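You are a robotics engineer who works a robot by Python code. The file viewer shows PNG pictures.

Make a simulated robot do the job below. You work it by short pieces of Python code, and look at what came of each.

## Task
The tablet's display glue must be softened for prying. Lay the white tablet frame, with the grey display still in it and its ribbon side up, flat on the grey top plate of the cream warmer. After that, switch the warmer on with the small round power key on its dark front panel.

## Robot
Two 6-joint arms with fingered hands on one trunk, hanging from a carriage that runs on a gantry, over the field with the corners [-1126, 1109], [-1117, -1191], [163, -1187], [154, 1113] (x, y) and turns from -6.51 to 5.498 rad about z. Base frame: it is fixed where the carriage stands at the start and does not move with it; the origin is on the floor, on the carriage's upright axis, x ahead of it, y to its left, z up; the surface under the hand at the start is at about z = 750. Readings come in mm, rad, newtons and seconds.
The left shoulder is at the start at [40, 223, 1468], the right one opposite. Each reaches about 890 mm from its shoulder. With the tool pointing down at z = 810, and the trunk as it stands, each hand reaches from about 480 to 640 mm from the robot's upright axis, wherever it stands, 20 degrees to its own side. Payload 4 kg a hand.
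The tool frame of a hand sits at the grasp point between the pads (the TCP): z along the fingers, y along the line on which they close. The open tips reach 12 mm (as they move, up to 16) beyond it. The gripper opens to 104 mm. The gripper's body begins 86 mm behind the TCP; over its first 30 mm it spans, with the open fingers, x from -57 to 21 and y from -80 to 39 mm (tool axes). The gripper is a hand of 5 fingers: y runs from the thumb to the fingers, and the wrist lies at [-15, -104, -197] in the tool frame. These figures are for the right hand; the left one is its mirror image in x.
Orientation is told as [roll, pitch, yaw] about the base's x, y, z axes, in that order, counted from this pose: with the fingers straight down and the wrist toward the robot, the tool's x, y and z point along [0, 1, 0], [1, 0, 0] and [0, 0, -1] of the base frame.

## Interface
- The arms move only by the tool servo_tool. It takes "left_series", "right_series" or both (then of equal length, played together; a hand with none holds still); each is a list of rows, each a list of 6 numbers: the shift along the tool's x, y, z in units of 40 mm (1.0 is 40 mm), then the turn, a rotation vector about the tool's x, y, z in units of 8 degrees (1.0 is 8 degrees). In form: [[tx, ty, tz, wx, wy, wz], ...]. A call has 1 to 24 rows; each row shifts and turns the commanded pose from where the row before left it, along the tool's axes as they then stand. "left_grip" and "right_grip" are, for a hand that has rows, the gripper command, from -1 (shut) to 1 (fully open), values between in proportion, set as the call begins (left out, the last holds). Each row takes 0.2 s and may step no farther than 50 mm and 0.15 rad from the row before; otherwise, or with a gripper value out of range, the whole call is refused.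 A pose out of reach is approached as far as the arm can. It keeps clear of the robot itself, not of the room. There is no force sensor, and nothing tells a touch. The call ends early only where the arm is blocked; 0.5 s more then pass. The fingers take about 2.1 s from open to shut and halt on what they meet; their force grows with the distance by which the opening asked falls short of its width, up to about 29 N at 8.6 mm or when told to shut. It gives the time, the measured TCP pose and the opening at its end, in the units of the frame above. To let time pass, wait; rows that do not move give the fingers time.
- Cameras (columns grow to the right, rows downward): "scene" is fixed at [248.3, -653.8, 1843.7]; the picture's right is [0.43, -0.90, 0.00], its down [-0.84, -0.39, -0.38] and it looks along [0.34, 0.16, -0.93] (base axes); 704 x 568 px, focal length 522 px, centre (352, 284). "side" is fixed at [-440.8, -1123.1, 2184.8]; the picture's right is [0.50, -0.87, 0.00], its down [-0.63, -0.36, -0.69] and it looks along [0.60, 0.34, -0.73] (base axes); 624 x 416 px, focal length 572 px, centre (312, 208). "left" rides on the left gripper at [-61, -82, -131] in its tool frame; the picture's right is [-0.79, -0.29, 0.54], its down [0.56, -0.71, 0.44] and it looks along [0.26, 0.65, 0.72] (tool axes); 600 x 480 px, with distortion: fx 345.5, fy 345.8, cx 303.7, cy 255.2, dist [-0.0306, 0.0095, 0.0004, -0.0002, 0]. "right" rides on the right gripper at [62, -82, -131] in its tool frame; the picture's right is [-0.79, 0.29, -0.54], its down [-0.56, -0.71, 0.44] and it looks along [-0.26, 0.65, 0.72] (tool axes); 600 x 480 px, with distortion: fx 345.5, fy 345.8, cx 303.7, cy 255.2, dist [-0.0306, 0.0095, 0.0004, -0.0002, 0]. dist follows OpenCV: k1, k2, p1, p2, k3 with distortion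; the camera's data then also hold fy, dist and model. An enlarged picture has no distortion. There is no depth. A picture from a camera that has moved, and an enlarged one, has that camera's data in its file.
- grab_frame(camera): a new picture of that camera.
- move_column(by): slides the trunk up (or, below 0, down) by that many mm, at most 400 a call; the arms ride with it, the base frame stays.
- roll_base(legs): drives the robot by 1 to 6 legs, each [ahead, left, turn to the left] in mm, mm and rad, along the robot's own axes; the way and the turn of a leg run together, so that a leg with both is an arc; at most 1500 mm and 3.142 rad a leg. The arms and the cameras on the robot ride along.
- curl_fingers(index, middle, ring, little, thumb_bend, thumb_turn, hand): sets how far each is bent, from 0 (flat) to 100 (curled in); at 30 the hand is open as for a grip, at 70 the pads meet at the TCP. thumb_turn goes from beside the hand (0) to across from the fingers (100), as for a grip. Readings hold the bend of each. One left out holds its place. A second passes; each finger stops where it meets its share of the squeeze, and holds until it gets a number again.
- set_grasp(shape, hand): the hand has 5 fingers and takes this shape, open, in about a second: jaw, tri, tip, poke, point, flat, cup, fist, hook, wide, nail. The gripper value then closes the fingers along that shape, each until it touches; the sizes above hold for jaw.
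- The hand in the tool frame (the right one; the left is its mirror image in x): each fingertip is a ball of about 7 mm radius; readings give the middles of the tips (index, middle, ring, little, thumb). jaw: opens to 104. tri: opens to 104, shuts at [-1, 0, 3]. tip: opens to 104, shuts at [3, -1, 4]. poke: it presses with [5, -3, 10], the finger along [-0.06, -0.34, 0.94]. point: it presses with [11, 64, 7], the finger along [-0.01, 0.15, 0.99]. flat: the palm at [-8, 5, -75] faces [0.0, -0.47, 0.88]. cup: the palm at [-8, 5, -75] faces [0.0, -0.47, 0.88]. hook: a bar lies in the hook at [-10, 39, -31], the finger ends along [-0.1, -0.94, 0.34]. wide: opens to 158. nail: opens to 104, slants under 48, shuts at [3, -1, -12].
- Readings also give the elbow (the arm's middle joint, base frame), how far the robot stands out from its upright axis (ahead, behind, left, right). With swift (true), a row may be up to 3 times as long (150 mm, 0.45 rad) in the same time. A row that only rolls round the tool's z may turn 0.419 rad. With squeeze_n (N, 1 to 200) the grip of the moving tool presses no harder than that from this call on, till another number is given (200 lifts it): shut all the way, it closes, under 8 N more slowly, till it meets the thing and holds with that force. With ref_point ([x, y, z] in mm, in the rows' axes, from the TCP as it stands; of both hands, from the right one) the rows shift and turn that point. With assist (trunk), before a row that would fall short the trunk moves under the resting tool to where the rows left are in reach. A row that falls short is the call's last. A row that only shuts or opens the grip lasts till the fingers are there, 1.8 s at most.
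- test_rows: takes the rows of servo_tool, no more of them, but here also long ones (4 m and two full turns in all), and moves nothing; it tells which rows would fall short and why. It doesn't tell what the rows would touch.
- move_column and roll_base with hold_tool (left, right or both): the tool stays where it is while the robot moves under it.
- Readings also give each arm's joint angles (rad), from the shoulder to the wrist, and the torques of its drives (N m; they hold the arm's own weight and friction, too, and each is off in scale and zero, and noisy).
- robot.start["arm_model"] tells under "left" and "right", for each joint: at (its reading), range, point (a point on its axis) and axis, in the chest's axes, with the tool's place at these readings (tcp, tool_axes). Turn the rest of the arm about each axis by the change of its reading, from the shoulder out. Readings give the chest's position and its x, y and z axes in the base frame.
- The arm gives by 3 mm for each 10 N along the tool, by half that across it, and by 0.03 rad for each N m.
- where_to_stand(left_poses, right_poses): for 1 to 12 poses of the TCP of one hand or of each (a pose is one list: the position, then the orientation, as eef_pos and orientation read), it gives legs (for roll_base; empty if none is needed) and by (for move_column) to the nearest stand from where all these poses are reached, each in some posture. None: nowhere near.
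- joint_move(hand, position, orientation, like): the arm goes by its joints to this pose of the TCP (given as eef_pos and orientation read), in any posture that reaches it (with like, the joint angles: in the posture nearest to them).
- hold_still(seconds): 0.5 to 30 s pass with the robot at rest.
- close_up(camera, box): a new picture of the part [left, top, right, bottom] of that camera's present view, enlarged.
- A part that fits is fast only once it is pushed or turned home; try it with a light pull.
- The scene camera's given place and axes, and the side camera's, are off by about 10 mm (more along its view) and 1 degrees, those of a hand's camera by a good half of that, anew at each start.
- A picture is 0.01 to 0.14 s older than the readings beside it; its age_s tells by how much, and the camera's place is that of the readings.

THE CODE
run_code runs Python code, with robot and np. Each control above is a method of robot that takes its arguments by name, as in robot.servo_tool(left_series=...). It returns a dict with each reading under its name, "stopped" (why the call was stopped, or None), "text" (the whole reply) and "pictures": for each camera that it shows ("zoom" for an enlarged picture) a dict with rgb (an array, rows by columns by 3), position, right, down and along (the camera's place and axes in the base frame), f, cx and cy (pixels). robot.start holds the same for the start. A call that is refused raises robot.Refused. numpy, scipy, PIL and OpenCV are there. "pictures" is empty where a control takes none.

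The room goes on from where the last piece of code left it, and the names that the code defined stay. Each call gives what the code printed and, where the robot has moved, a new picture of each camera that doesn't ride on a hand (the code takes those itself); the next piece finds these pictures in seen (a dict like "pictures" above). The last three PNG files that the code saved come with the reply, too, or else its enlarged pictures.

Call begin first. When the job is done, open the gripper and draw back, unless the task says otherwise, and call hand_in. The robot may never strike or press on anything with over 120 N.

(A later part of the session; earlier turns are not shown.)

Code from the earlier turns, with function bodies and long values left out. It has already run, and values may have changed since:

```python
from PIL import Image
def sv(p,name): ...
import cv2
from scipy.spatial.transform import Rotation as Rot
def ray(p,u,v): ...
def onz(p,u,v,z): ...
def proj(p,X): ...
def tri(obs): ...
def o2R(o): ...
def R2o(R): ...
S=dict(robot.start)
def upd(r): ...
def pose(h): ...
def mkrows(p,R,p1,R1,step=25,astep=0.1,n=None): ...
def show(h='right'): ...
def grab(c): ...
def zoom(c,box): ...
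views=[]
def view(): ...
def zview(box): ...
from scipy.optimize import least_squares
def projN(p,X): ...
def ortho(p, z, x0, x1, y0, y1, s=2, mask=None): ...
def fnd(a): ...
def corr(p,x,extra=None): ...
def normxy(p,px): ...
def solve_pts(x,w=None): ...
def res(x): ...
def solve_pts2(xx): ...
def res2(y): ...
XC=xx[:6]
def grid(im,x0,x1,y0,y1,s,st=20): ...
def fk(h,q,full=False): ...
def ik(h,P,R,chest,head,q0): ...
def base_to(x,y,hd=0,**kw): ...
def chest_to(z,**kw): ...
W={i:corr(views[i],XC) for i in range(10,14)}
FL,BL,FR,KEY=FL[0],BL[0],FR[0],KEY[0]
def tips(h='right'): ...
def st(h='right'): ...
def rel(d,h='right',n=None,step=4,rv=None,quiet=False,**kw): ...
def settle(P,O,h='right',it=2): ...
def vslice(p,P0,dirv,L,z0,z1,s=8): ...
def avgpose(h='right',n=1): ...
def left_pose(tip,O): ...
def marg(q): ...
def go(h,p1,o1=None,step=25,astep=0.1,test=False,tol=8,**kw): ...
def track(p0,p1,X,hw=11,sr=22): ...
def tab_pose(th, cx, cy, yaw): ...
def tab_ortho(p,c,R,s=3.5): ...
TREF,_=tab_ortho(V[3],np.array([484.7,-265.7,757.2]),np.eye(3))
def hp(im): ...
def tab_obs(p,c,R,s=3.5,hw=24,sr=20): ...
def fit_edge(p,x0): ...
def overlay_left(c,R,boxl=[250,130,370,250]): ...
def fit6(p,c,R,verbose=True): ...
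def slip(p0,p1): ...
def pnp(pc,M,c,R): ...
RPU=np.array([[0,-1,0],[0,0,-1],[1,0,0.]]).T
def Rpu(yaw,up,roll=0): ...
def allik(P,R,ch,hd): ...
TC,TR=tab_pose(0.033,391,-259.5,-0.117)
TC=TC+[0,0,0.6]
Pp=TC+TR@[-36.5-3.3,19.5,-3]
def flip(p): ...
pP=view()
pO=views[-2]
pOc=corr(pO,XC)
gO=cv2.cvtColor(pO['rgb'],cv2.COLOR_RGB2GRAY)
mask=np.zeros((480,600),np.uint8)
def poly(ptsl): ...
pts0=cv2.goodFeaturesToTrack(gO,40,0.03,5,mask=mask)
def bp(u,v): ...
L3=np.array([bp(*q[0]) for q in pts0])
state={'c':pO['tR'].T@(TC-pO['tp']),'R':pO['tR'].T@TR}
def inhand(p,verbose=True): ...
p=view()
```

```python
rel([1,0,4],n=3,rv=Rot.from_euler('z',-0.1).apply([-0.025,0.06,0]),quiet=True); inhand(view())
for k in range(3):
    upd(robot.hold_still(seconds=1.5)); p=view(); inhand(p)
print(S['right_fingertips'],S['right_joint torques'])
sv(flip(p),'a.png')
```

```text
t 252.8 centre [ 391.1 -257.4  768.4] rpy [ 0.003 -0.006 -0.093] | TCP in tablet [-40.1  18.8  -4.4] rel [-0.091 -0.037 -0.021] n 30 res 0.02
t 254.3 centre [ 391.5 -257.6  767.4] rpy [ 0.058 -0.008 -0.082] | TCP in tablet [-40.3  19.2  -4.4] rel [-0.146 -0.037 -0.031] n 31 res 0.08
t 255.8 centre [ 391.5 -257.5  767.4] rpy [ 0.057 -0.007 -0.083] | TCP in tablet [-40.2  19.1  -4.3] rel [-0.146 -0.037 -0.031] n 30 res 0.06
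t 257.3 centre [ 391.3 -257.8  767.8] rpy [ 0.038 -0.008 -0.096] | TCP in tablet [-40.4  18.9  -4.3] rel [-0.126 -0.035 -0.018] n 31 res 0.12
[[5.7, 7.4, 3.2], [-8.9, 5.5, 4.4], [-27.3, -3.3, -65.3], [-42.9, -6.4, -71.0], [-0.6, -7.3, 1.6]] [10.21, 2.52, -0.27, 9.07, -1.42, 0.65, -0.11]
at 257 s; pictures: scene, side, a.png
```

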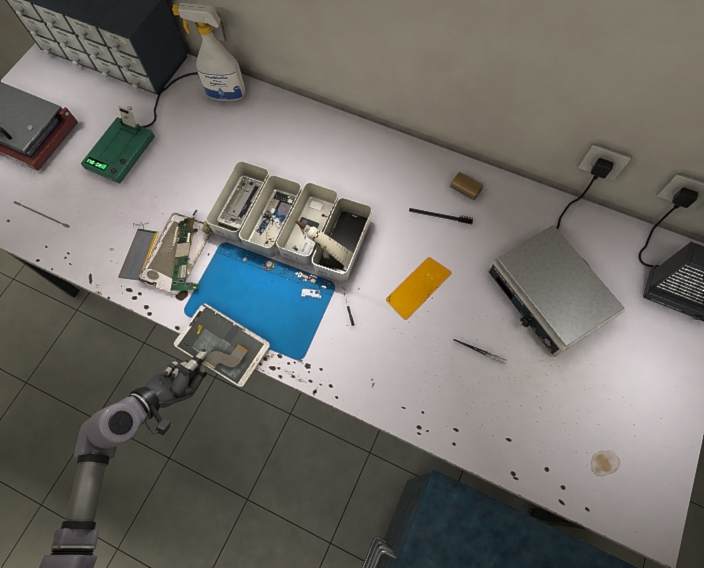

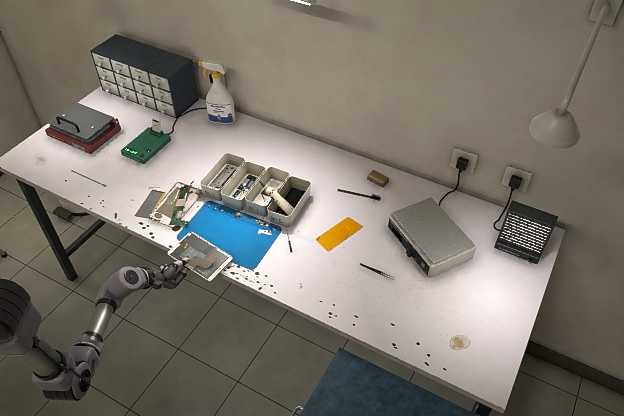

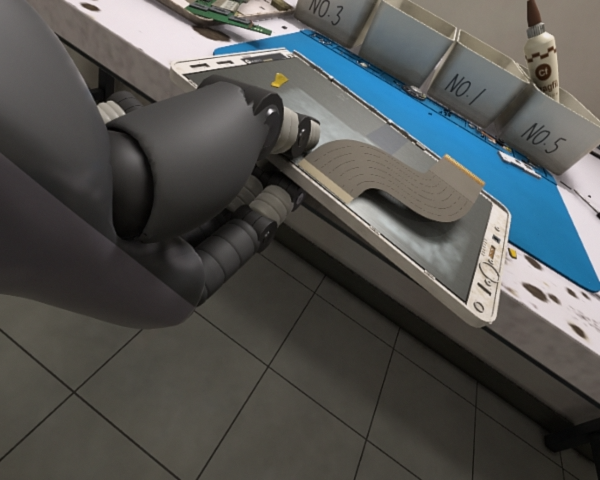

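```python
rel([0,0,60],step=8,rv=Rot.from_euler('z',-0.1).apply([-0.04,-0.02,0])); inhand(view())
p,R=pose('right'); t=go('right',p+[70,-10,45],test=True)
if 'every row is in reach' in t['text']:
    rel([70,-10,45],step=10); inhand(view())
    base_to(-150,-230,0.0); p=view(); inhand(p); sv(flip(p),'a.png')
```

```text
right t 259.1 pos [354.5, -234.5, 825.2] ori [2.044, 1.434, -1.213] w 0.3 stopped None
  tips [[357.4, -241.4, 818.8], [360.2, -226.9, 818.9], [292.8, -199.9, 821.1], [355.8, -233.2, 832.5]] tq [10.63, 2.17, -0.13, 8.17, -1.41, 0.63, -0.13]
t 259.1 centre [ 392.3 -258.4  830. ] rpy [ 0.001 -0.026 -0.095] | TCP in tablet [-40.1  20.2  -3.8] rel [-0.123 -0.036 -0.016] n 31 res 0.08
every row is in reach
right fingertips at the last pose, as now bent (base frame): [[427.0, -252.0, 863.0], [429.0, -236.0, 862.0], [362.0, -210.0, 865.0], [358.0, -193.0, 866.0], [425.0, -244.0, 876.0]]
right t 261.4 pos [422.6, -244.9, 867.9] ori [2.039, 1.43, -1.216] w 0.3 stopped None
  tips [[425.5, -251.8, 861.5], [428.3, -237.3, 861.6], [360.8, -210.5, 863.6], [423.9, -243.5, 875.2]] tq [13.22, 3.8, 0.12, 9.28, -1.52, 0.85, -0.08]
t 261.4 centre [ 460.1 -267.6  875.3] rpy [-0.001 -0.029 -0.097] | TCP in tablet [-39.7  19.   -6.3] rel [-0.125 -0.035 -0.012] n 29 res 0.05
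base [-191.0, -268.1, -0.004] None
right t 263.8 pos [402.6, -729.3, 868.5] ori [2.041, 1.431, -1.672] w 0.3 stopped None
t 263.8 centre [ 425.9 -768.5  879.8] rpy [ 0.046 -0.038 -0.55 ] | TCP in tablet [-40.7  20.7 -10.7] rel [-0.172 -0.026 -0.016] n 22 res 0.27
at 264 s; pictures: scene, side, a.png
```

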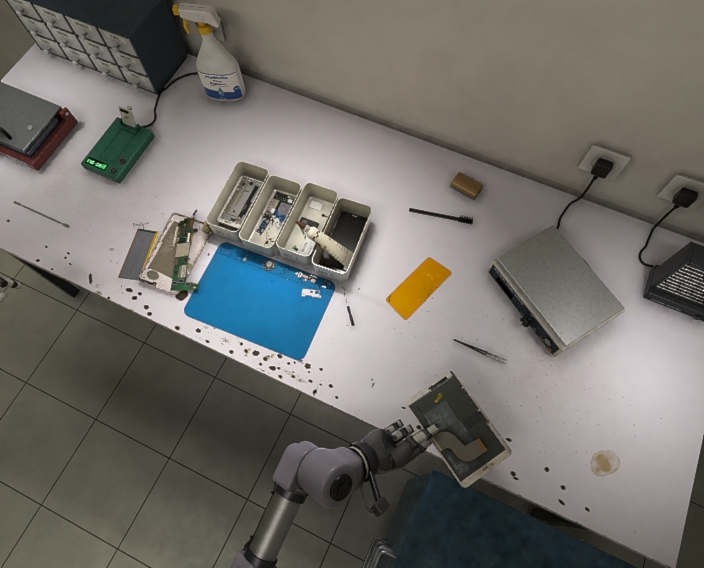

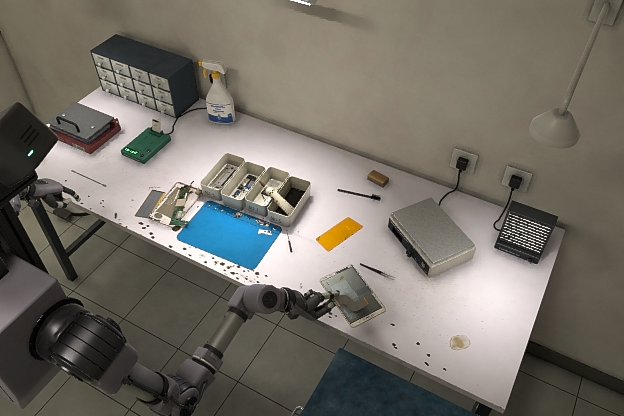

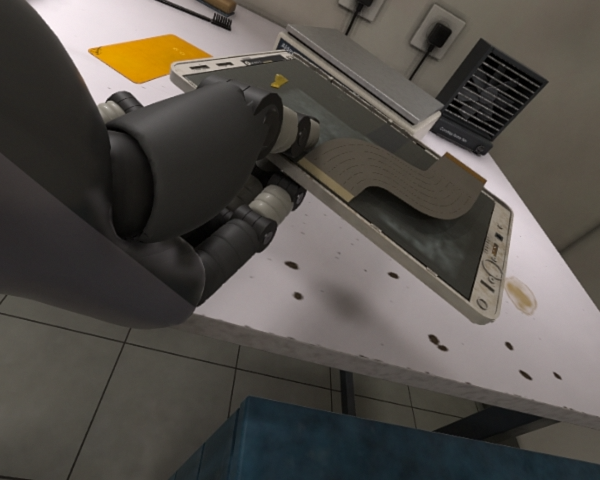

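```python
base_to(80,-295,0.0); upd(robot.hold_still(seconds=0.6)); p=view()
state['c']=views[-3]['tR'].T@(np.array([460.1,-267.6,873.3])-views[-3]['tp']); state['R']=views[-3]['tR'].T@Rot.from_euler('xyz',[0,-0.029,-0.097]).as_matrix()
c,R=inhand(p); print(S['right_joint angles']); st()
sv(flip(p),'a.png'); sv(zoom('scene',[420,200,650,390]),'b.png'); sv(zoom('side',[330,180,500,300]),'c.png')
```

```text
base [85.4, -291.0, -0.002] None
right t 266.2 pos [683.2, -753.8, 867.8] ori [2.043, 1.432, -1.668] w 0.3 stopped None
t 266.9 centre [ 706.4 -791.5  875.6] rpy [-0.004 -0.027 -0.547] | TCP in tablet [-39.6  20.1  -6.8] rel [-0.121 -0.035 -0.018] n 25 res 0.04
[0.185, 0.152, 0.0, 1.571, -0.504, -0.984, -2.492]
  tips [[682.7, -761.4, 861.3], [692.3, -748.2, 861.1], [642.9, -695.8, 863.5], [684.8, -754.0, 875.7]] tq [13.56, 4.18, 0.2, 8.75, -1.49, 0.81, -0.14]
at 267 s; pictures: scene, side, a.png, b.png, c.png
```

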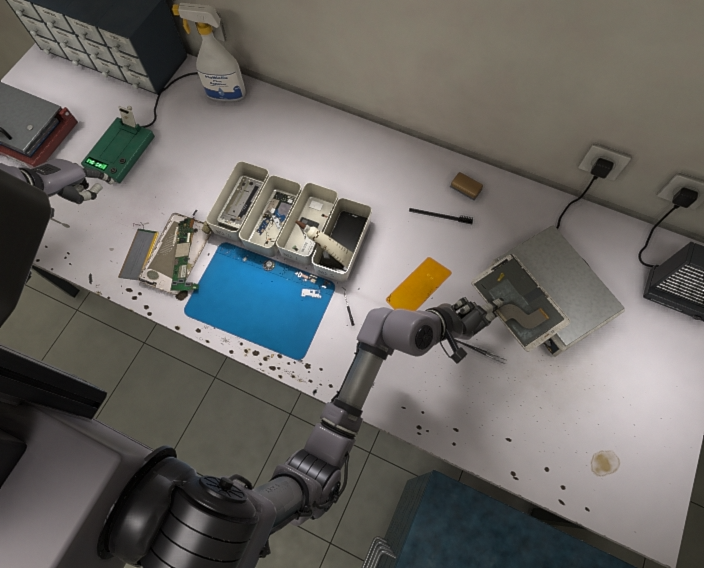

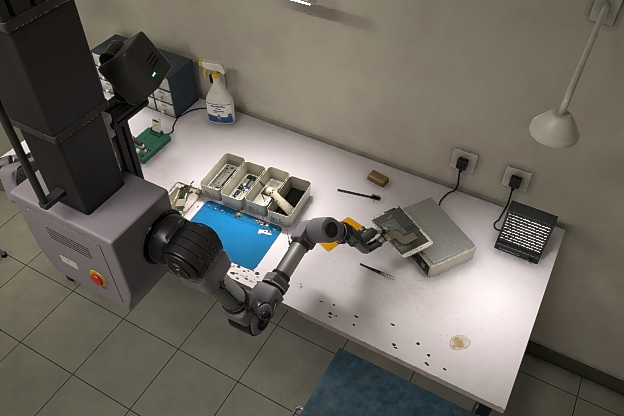

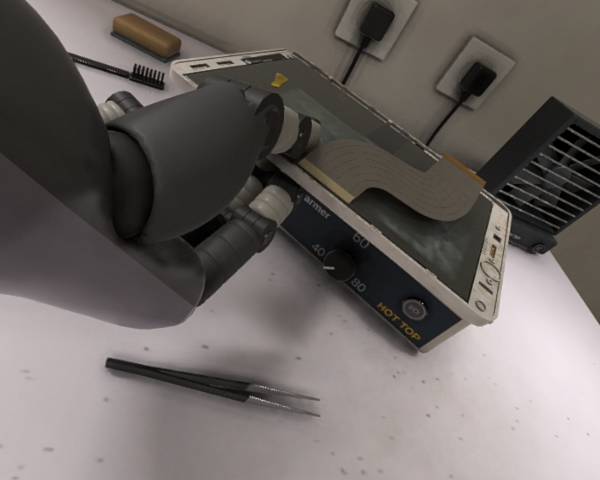

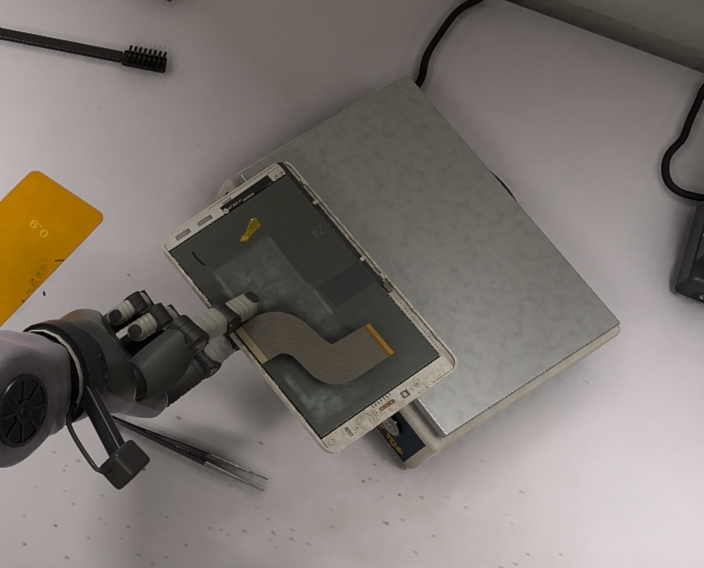

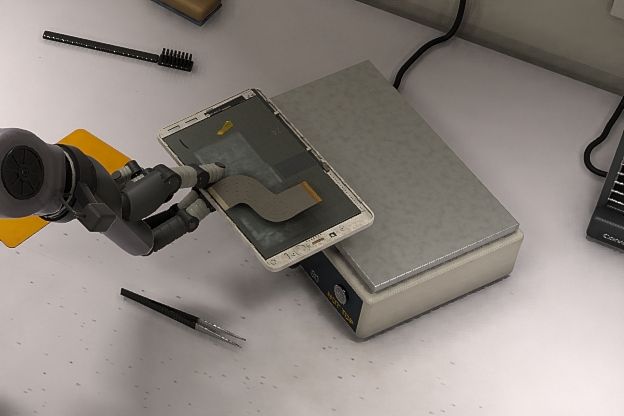

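```python
pc=corr(p,XC)
print('key px',proj(pc,KEY),(599-414,479-310))
K2=tri([(W[10],182,379),(W[11],261,278),(W[12],276,268),(W[13],178,336),(pc,185,169)]);print(K2)
print('body top corner',tri([(W[10],229,390),(W[11],304,288),(W[12],321,271),(W[13],204,370)]))
WY=-0.595; WR=Rot.from_euler('z',WY).as_matrix(); WO=np.r_[((FL+FR)/2)[:2],825.7]
def w2b(v): return WO+WR@np.array(v,float)
def b2w(v): return (np.array(v,float)-WO)@WR
print('key in warmer frame',b2w(K2[0]))
def tab_to(cw,pitch=0.0,roll=0.0,step=5):
    p_,R_=pose('right')
    Rt=WR@Rot.from_euler('xyz',[roll,pitch,0]).as_matrix()
    R1=Rt@state['R'].T
    p1=w2b(cw)+Rt@np.array([-40.0,19.6,-4.5])
    return go('right',p1,R1,step=step,astep=0.03,tol=6)
tab_to([5,0,35],0.005,step=8); tab_to([18,0,18],0.005)
upd(robot.hold_still(seconds=0.5)); p=view(); c,R=inhand(p); print('tips in warmer frame',b2w(tips()).round(1).tolist())
sv(flip(p),'a.png'); sv(zoom('scene',[460,215,630,365]),'b.png'); sv(zoom('side',[350,190,480,290]),'c.png')
```

```text
key px [186.068 166.982] (185, 169)
(array([ 683.067, -884.173,  787.645]), [1.4, 1.1, 2.3, 0.7, 1.0])
body top corner (array([ 669.966, -912.298,  808.088]), [1.3, 3.1, 3.3, 1.6])
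key in warmer frame [ -9.71  -87.211 -38.055]
right t 268.7 pos [719.5, -781.8, 855.7] ori [1.793, 1.445, -1.963] w 0.3 stopped None
right t 270.2 pos [733.8, -787.7, 839.6] ori [1.791, 1.445, -1.96] w 0.3 stopped None
t 270.8 centre [ 756.  -826.1  845.5] rpy [-0.013  0.009 -0.607] | TCP in tablet [-39.6  19.   -5.7] rel [-0.11  -0.037 -0.001] n 26 res 0.03
tips in warmer frame [[-18.0, 14.5, 7.6], [-17.1, 31.0, 7.7], [-86.2, 49.4, 12.3], [-91.7, 65.3, 13.4], [-19.6, 21.9, 22.1]]
at 271 s; pictures: scene, side, a.png, b.png, c.png
```

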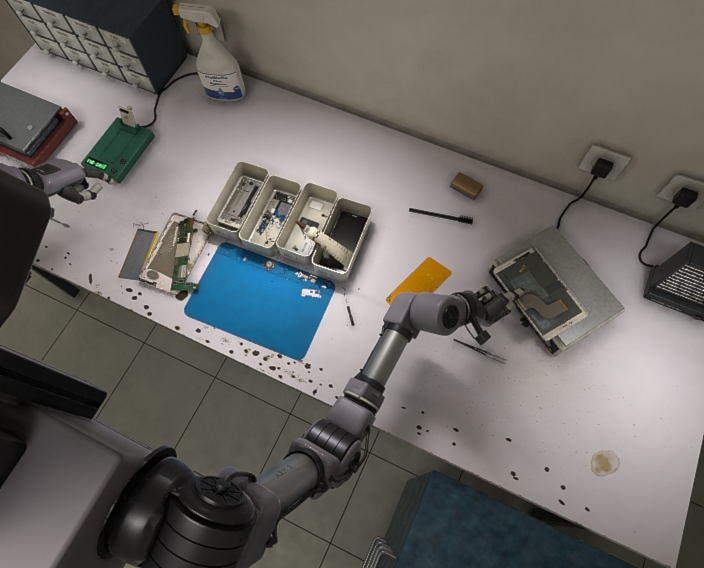

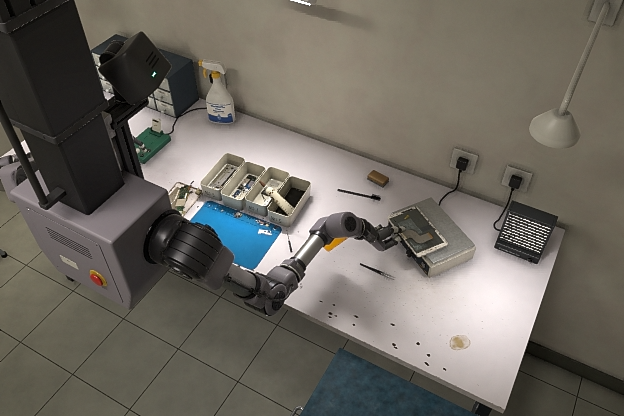

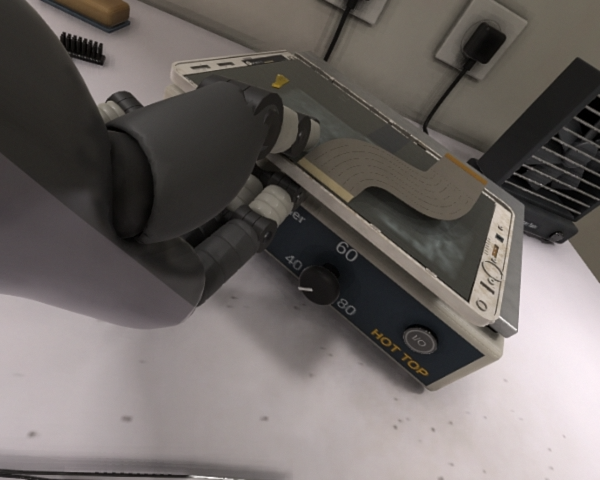

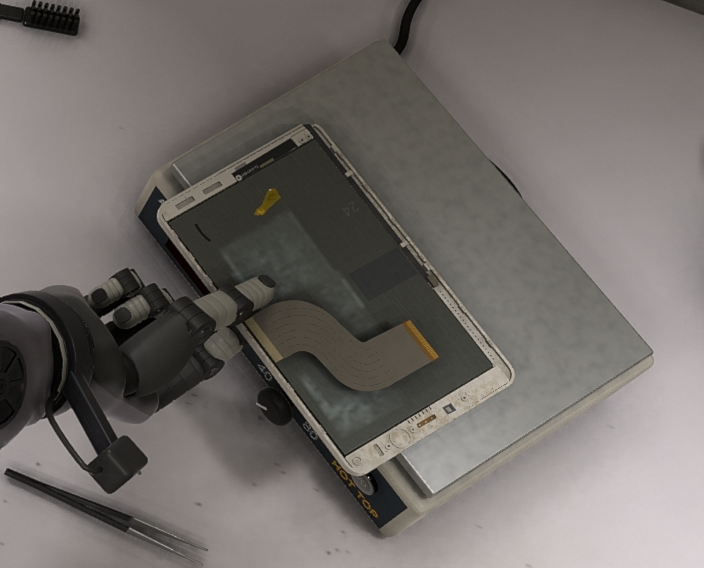

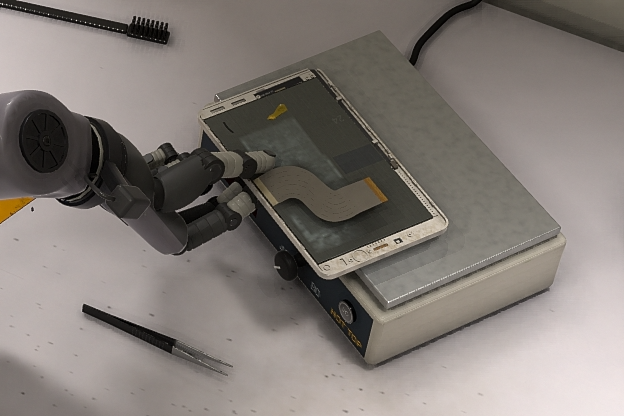

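```python
rel(WR@[2.5,0,-7],n=4,quiet=True); p=view(); inhand(p); print(S['right_joint torques'])
for k in range(7):
    rel([0,0,-1.5],n=1,quiet=True); p=view(); c,R=inhand(p)
    relp=Rot.from_matrix(R.T@p['tR']@RPU.T).as_euler('xyz')
    print('   tcp w',b2w(S['right_eef_pos']).round(1),S['right_joint torques'])
    if relp[1]>-0.015 or S['right_joint torques'][5]<0.3: break
print('tips in warmer frame',b2w(tips()).round(1).tolist(),'centre',b2w(c))
sv(flip(p),'a.png'); sv(zoom('scene',[460,215,630,365]),'b.png'); sv(zoom('side',[350,190,480,290]),'c.png')
```

```text
t 272.0 centre [ 758.9 -828.9  840.2] rpy [-0.01  -0.002 -0.608] | TCP in tablet [-40.   18.3  -6.6] rel [-0.109 -0.037 -0.002] n 26 res 0.02
[17.26, 4.65, -0.01, 8.83, -1.37, 0.67, -0.17]
t 272.5 centre [ 758.7 -827.7  838.5] rpy [-0.011 -0.001 -0.61 ] | TCP in tablet [-40.   18.6  -5.4] rel [-0.108 -0.037 -0.003] n 26 res 0.02
   tcp w [-18.5  21.1   7.1] [17.09, 5.43, 0.21, 8.82, -1.48, 0.8, -0.12]
t 273.2 centre [ 757.9 -828.3  837.2] rpy [-0.011 -0.001 -0.608] | TCP in tablet [-38.7  18.2  -6.3] rel [-0.108 -0.037  0.   ] n 26 res 0.08
   tcp w [-17.5  19.7   4.9] [17.21, 4.44, 0.12, 8.46, -1.56, 0.81, -0.08]
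t 274.1 centre [ 758.  -829.5  834.3] rpy [-0.028  0.013 -0.615] | TCP in tablet [-39.6  19.8  -6.1] rel [-0.09  -0.05   0.003] n 26 res 0.03
   tcp w [-17.6  20.5   2.5] [16.99, 5.4, -0.02, 8.84, -1.43, 0.73, -0.16]
t 274.4 centre [ 758.7 -828.4  834. ] rpy [-0.028  0.014 -0.613] | TCP in tablet [-40.5  19.5  -6. ] rel [-0.091 -0.051  0.003] n 25 res 0.03
   tcp w [-18.6  21.4   2.3] [16.84, 4.21, 0.11, 8.57, -1.43, 0.78, -0.06]
t 275.0 centre [ 758.1 -828.   832.2] rpy [-0.012  0.012 -0.612] | TCP in tablet [-39.9  17.6  -6.6] rel [-0.106 -0.05   0.002] n 26 res 0.01
   tcp w [-18.8  19.5   0.2] [15.86, 5.12, 0.26, 8.6, -1.33, 0.71, -0.11]
t 275.6 centre [ 757.7 -827.5  831.8] rpy [ 0.    -0.003 -0.614] | TCP in tablet [-39.9  18.1  -6.4] rel [-0.117 -0.036  0.003] n 26 res 0.04
   tcp w [-19.2  20.4  -0.4] [14.58, 3.73, 0.41, 7.81, -1.15, 0.56, -0.16]
t 275.9 centre [ 756.9 -828.4  831.4] rpy [ 0.    -0.02  -0.613] | TCP in tablet [-39.7  19.4  -5.7] rel [-0.116 -0.021  0.004] n 25 res 0.05
   tcp w [-19.   20.4  -0.8] [14.15, 3.66, 0.24, 6.58, -0.78, 0.4, -0.16]
tips in warmer frame [[-14.3, 13.3, -6.7], [-14.6, 30.3, -6.3], [-83.9, 48.9, -3.3], [-89.4, 64.8, -2.3], [-16.8, 21.4, 7.8]] centre [20.234  0.343  5.704]
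at 276 s; pictures: scene, side, a.png, b.png, c.png
```

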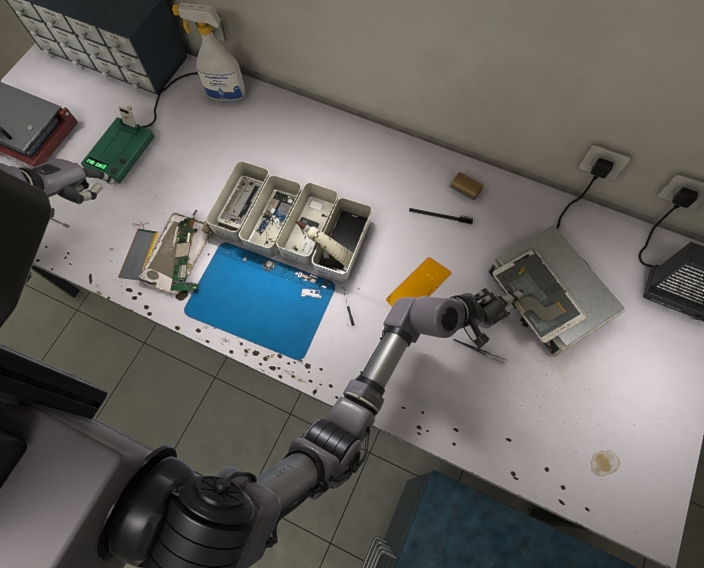

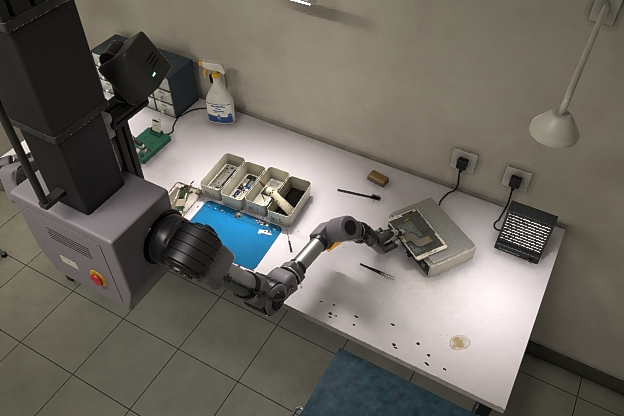

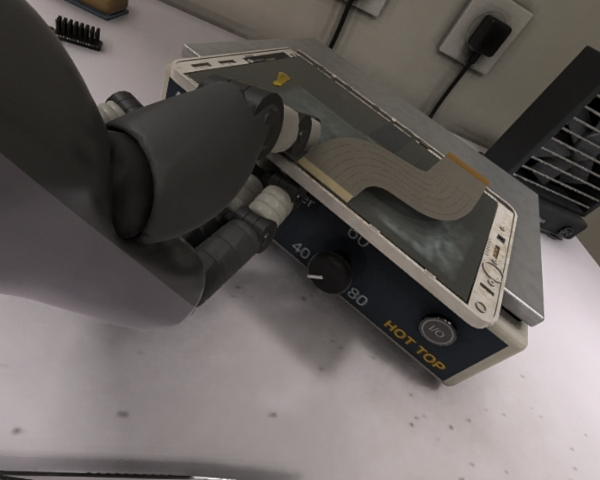

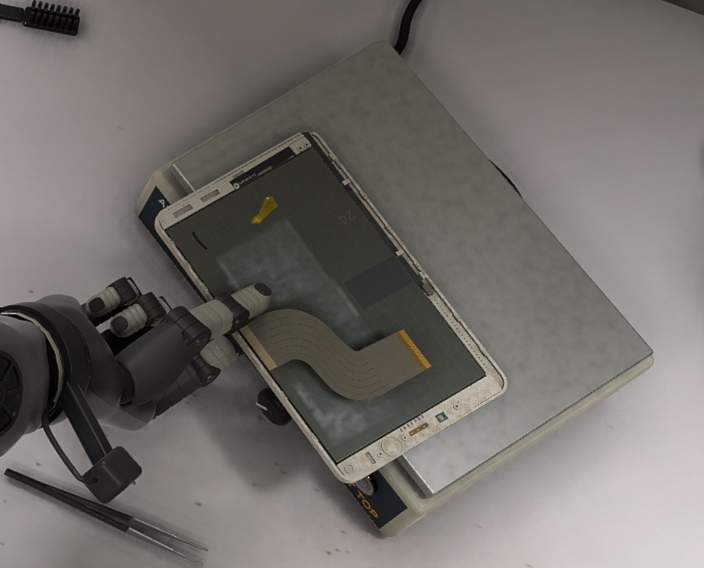

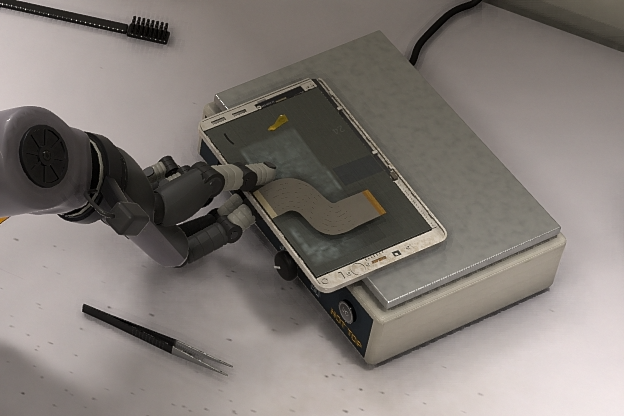

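```python
rel(WR@[-0.8,0,1.8],n=2,quiet=True); inhand(view())
r=upd(robot.servo_tool(right_series=[[0]*6]*5,right_grip=-0.62)); print(S['right_gripper_width'],b2w(tips()).round(1).tolist(),S['right_joint torques'])
p=view(); c,R=inhand(p); print('centre',b2w(c))
sv(flip(p),'a.png'); sv(zoom('side',[350,190,480,290]),'c.png')
```

```text
t 276.8 centre [ 756.2 -827.8  832.3] rpy [-0.001 -0.001 -0.623] | TCP in tablet [-40.7  18.5  -6.6] rel [-0.116 -0.038  0.013] n 26 res 0.02
19.8 [[-16.7, 10.2, -15.9], [-16.1, 27.2, -17.4], [-75.8, 47.5, 2.0], [-82.8, 63.6, 2.0], [-18.7, 22.5, 17.5]] [16.0, 4.6, 0.12, 7.67, -1.16, 0.55, -0.08]
t 278.9 centre [ 756.6 -828.1  831.6] rpy [-0.003  0.016 -0.622] | TCP in tablet [-41.3  18.5  -6.6] rel [-0.116 -0.055  0.01 ] n 25 res 0.02
centre [19.703  0.454  5.877]
at 279 s; pictures: scene, side, a.png, c.png
```

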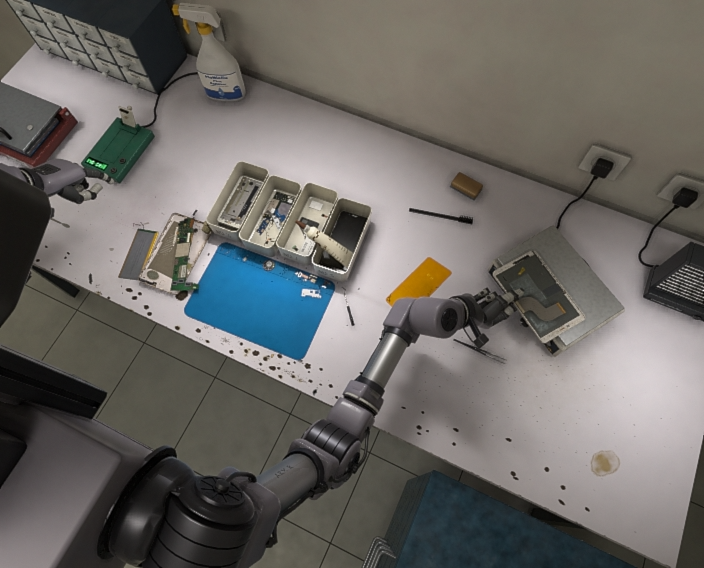

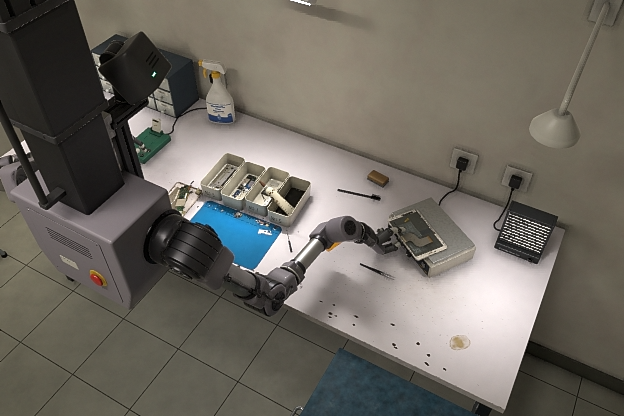

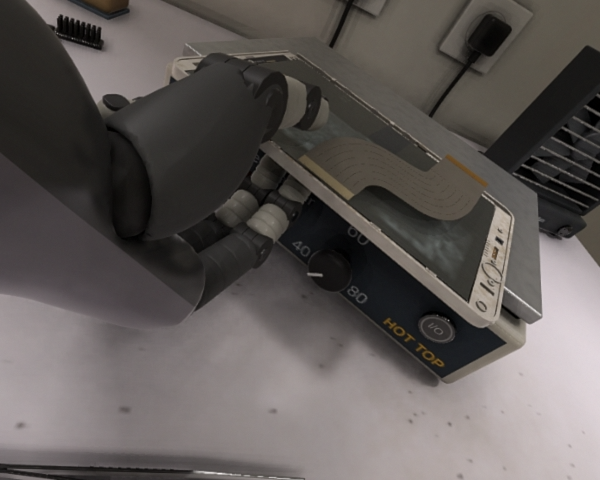

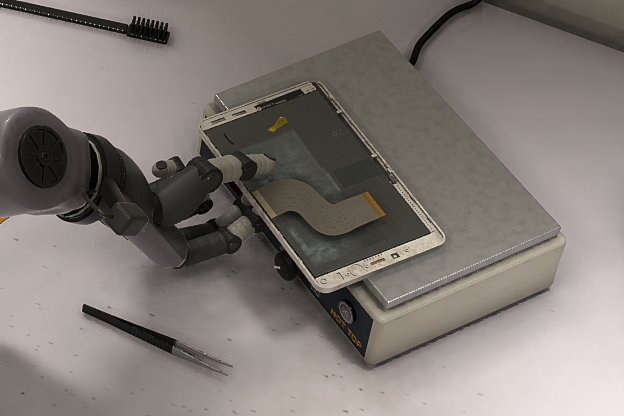

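```python
rel(WR@[-45,0,0],step=6,quiet=True); print(b2w(tips()).round(1).tolist())
r=upd(robot.servo_tool(right_series=[[0]*6]*2,right_grip=-0.2))
ft=np.array(S['right_fingertips']); mid=ft[:2].mean(0); print(ft)
R1=Rpu(WY,0.0,0.0)
P1=w2b([-56,0,3.5])-R1@mid
go('right',P1,R1,step=8,astep=0.04)
upd(robot.hold_still(seconds=0.5)); print(b2w(tips()).round(1).tolist())
p=view(); sv(flip(p),'a.png'); sv(zoom('scene',[460,215,630,365]),'b.png'); sv(zoom('side',[350,190,480,290]),'c.png')
```

```text
[[-60.5, 11.4, -17.7], [-60.1, 28.5, -19.2], [-119.7, 48.6, 0.3], [-126.6, 64.7, 0.3], [-62.5, 23.7, 15.7]]
[[  7.5  27.7   4.3]
 [-10.1  27.9   3.8]
 [-25.8  -7.4 -54.9]
 [-41.7  -9.6 -62.1]
 [  0.2 -28.7   2.5]]
right t 283.7 pos [689.2, -782.9, 857.7] ori [0.005, 1.563, 2.553] w 40.4 stopped None
[[-56.8, -7.7, 5.3], [-57.3, 10.0, 5.1], [-115.8, 25.5, 40.9], [-122.9, 41.4, 43.2], [-58.1, -0.3, 61.7]]
at 284 s; pictures: scene, side, a.png, b.png, c.png
```

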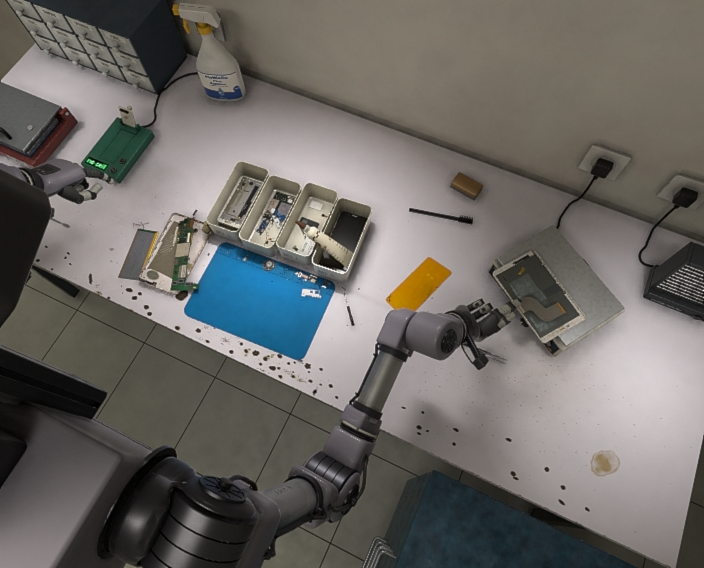

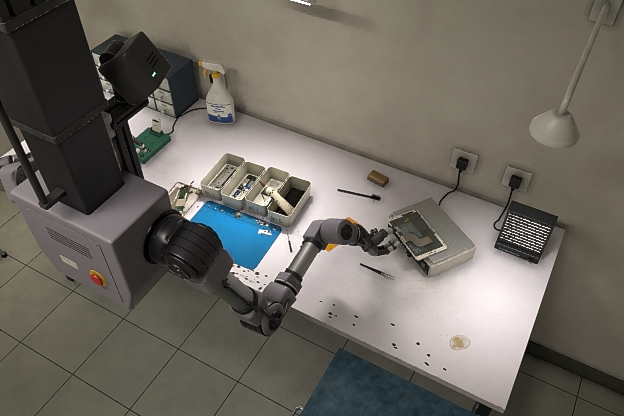

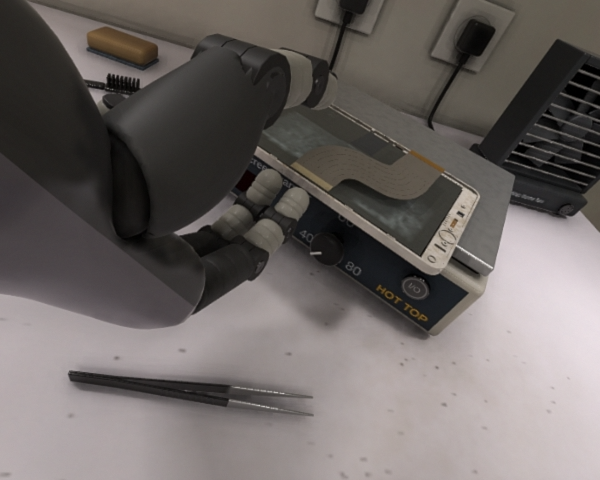

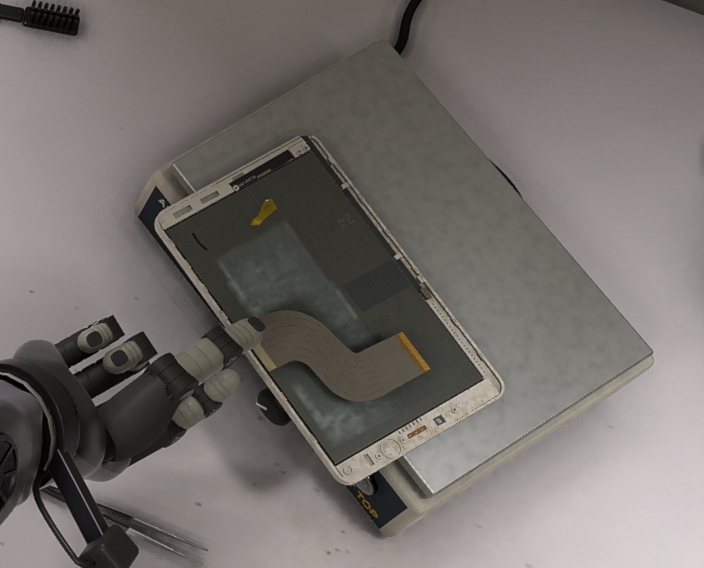

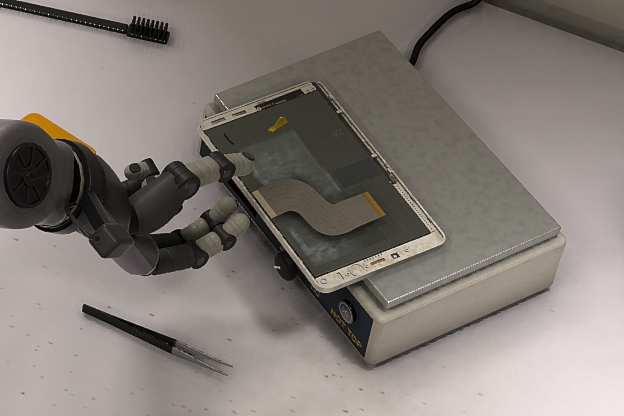

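```python
rel(WR@[5,-1,-2.8],n=3,quiet=True); print(b2w(tips())[:2].round(1).tolist())
rel(WR@[20,0,0],n=8,quiet=True); print(b2w(tips())[:2].round(1).tolist(),S['right_joint torques'])
sv(flip(view()),'a.png'); sv(zoom('side',[350,190,480,290]),'c.png')
```

```text
[[-50.4, -10.7, -0.4], [-51.0, 6.9, -0.6]]
[[-30.4, -11.2, 1.2], [-31.0, 6.3, 1.0]] [13.83, 4.91, -0.19, 8.02, -1.2, 0.66, -0.03]
at 287 s; pictures: scene, side, a.png, c.png
```

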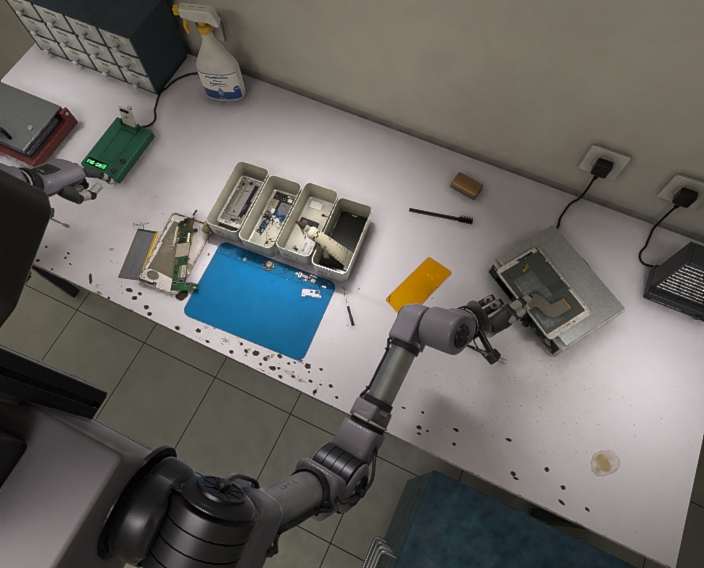

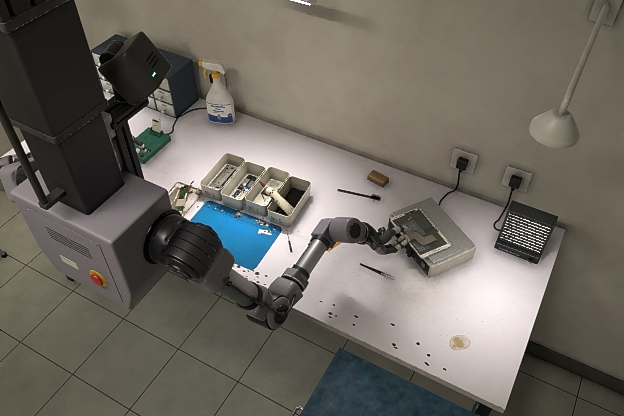

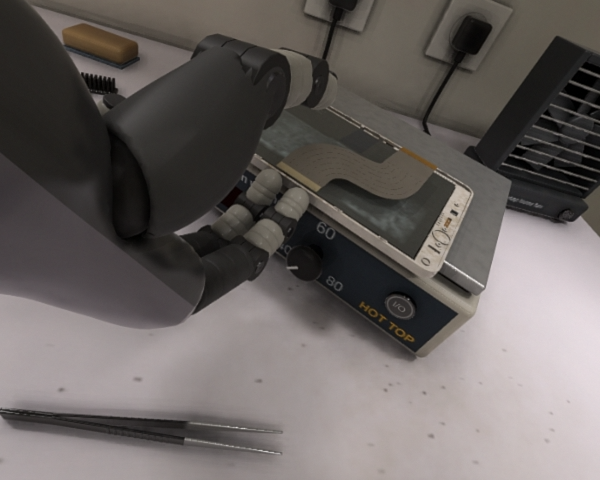

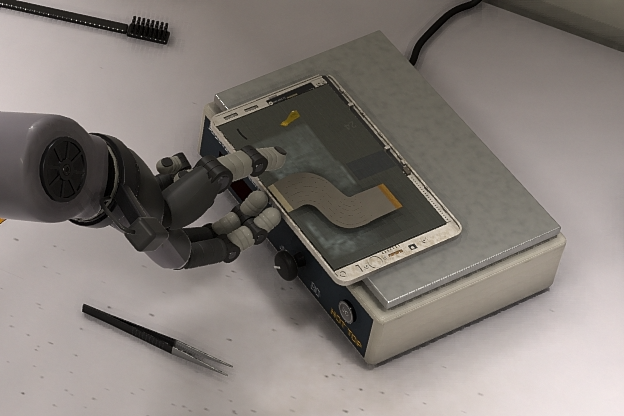

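```python
rel(WR@[20,1,1.5],n=8,quiet=True); print(b2w(tips())[:2].round(1).tolist(),S['right_joint torques'])
sv(flip(view()),'a.png')
rel(WR@[-30,0,3],n=4,quiet=True); rel(WR@[-50,0,90],step=20)
sv(zoom('scene',[460,215,630,365]),'b.png'); sv(zoom('side',[350,190,480,290]),'c.png')
```

```text
[[-11.4, -11.6, 1.7], [-11.7, 6.1, 1.8]] [14.94, 5.38, 0.52, 7.67, -1.12, 0.69, -0.13]
right t 291.7 pos [661.2, -767.3, 948.2] ori [0.035, 1.562, 2.582] w 41.1 stopped None
  tips [[660.4, -775.8, 920.5], [670.1, -761.3, 919.1], [630.2, -715.2, 956.1], [663.4, -769.0, 976.9]] tq [13.1, 4.52, 0.04, 6.8, -1.17, 0.77, -0.05]
at 292 s; pictures: scene, side, a.png, b.png, c.png
```

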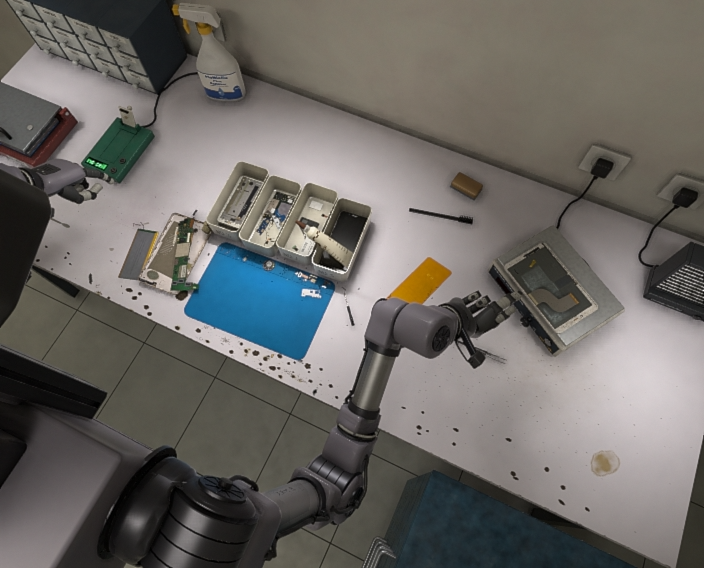

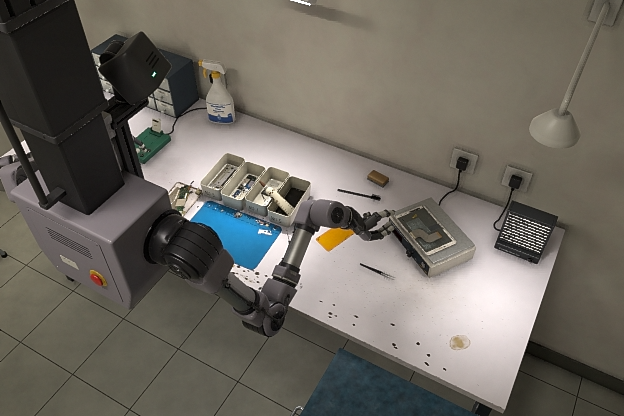

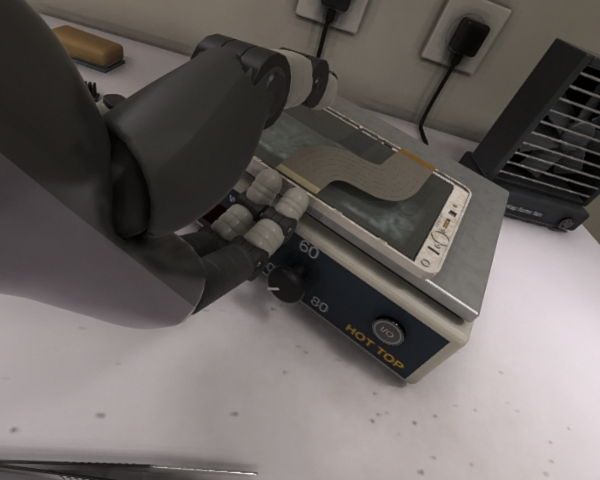

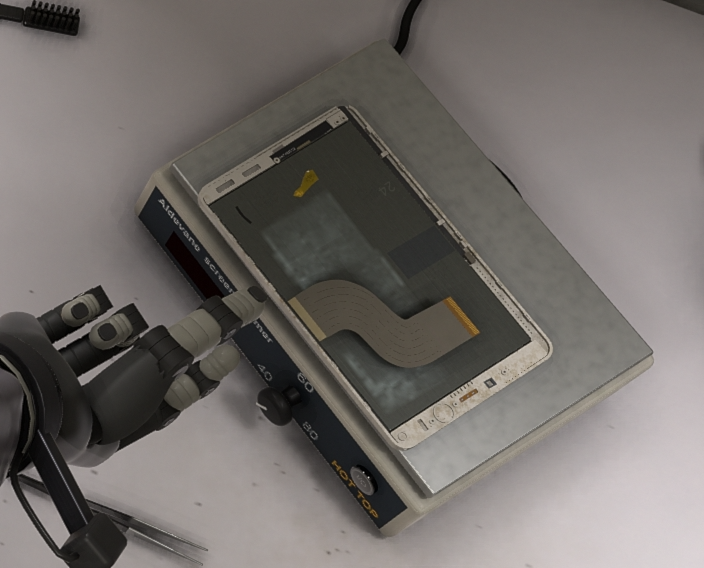

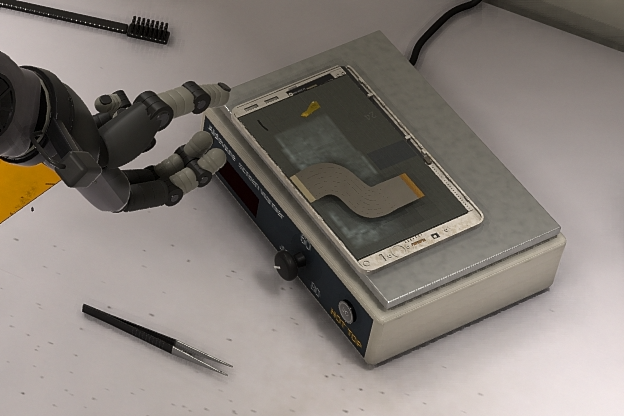

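```python
chest_to(1330)
ch=np.array(S['chest position']);hd=S['robot x, y, heading'][2]
q,e_,pts=ik('right',[600,-720,1000],o2R([0,0,WY]),ch,hd,[0.26,0.2,0,1.6,-0.1,-1.3,0.55]);print(q,e_)
r=upd(robot.joint_move(hand='right',position=[600,-720,1000],orientation=[0,0,WY],like=[float(x) for x in q])); show(); print(S['right_joint angles'])
base_to(135,-440,0)
r=upd(robot.servo_tool(right_series=[[0]*6]*2,right_grip=0.7)); print(S['right_fingertips'])
ft=np.array(S['right_fingertips']); mid=ft[:2].mean(0)
R1=o2R([0,0,WY])
go('right',w2b([-22,0,60])-R1@mid,R1)
upd(robot.hold_still(seconds=0.5)); p=view(); sv(p,'a.png'); print(b2w(tips()).round(1).tolist())
FE=[(50,53),(50,3),(46,83),(0,62),(-40,64),(-48,10),(12,83),(-18,84),(52,69),(-4,82),(10,64),(36,36),(-33,84)]
c,R,im=fit6(corr(p,XC),w2b([51,0,6]),WR); print(b2w(c)); Image.fromarray(np.hstack([TREF,im])).save('b.png')
```

```text
chest [91.5, -291.3, 1329.0] None
[ 0.249  0.393  0.     1.936  0.033 -1.645  0.613] 1.3590807490681725e-13
right t 297.4 pos [601.4, -720.2, 1000.2] ori [-0.001, 0.004, -0.599] w 41.1 stopped None
[0.255, 0.387, 0.0, 1.934, 0.028, -1.649, 0.613]
base [137.6, -440.8, -0.006] None
right t 299.1 pos [647.8, -872.6, 999.2] ori [-0.002, 0.004, -0.601] w 41.1 stopped None
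[[10.4, 51.6, 3.8], [-9.8, 51.0, 3.7], [-25.8, -7.4, -54.9], [-41.7, -9.6, -62.1], [-0.4, -51.4, 2.6]]
right t 302.2 pos [680.3, -774.4, 891.7] ori [0.005, 0.003, -0.591] w 88.4 stopped None
[[-22.1, 12.5, 62.1], [-22.6, -7.6, 62.1], [-80.8, -24.3, 120.8], [-82.9, -40.2, 127.9], [-125.0, 1.3, 63.6]]
fit6 [ 784.  -844.3  829.6] [-0.011  0.005 -0.586] 10 [0.3 0.3 0.4 0.  0.  0.  0.1 0.  0.  0.  0.  0.  0.2 0.2 0.4 0.6 0.1 0.  0.2 0.2]
[51.562  2.354  3.866]
at 303 s; pictures: scene, side, a.png, b.png
```

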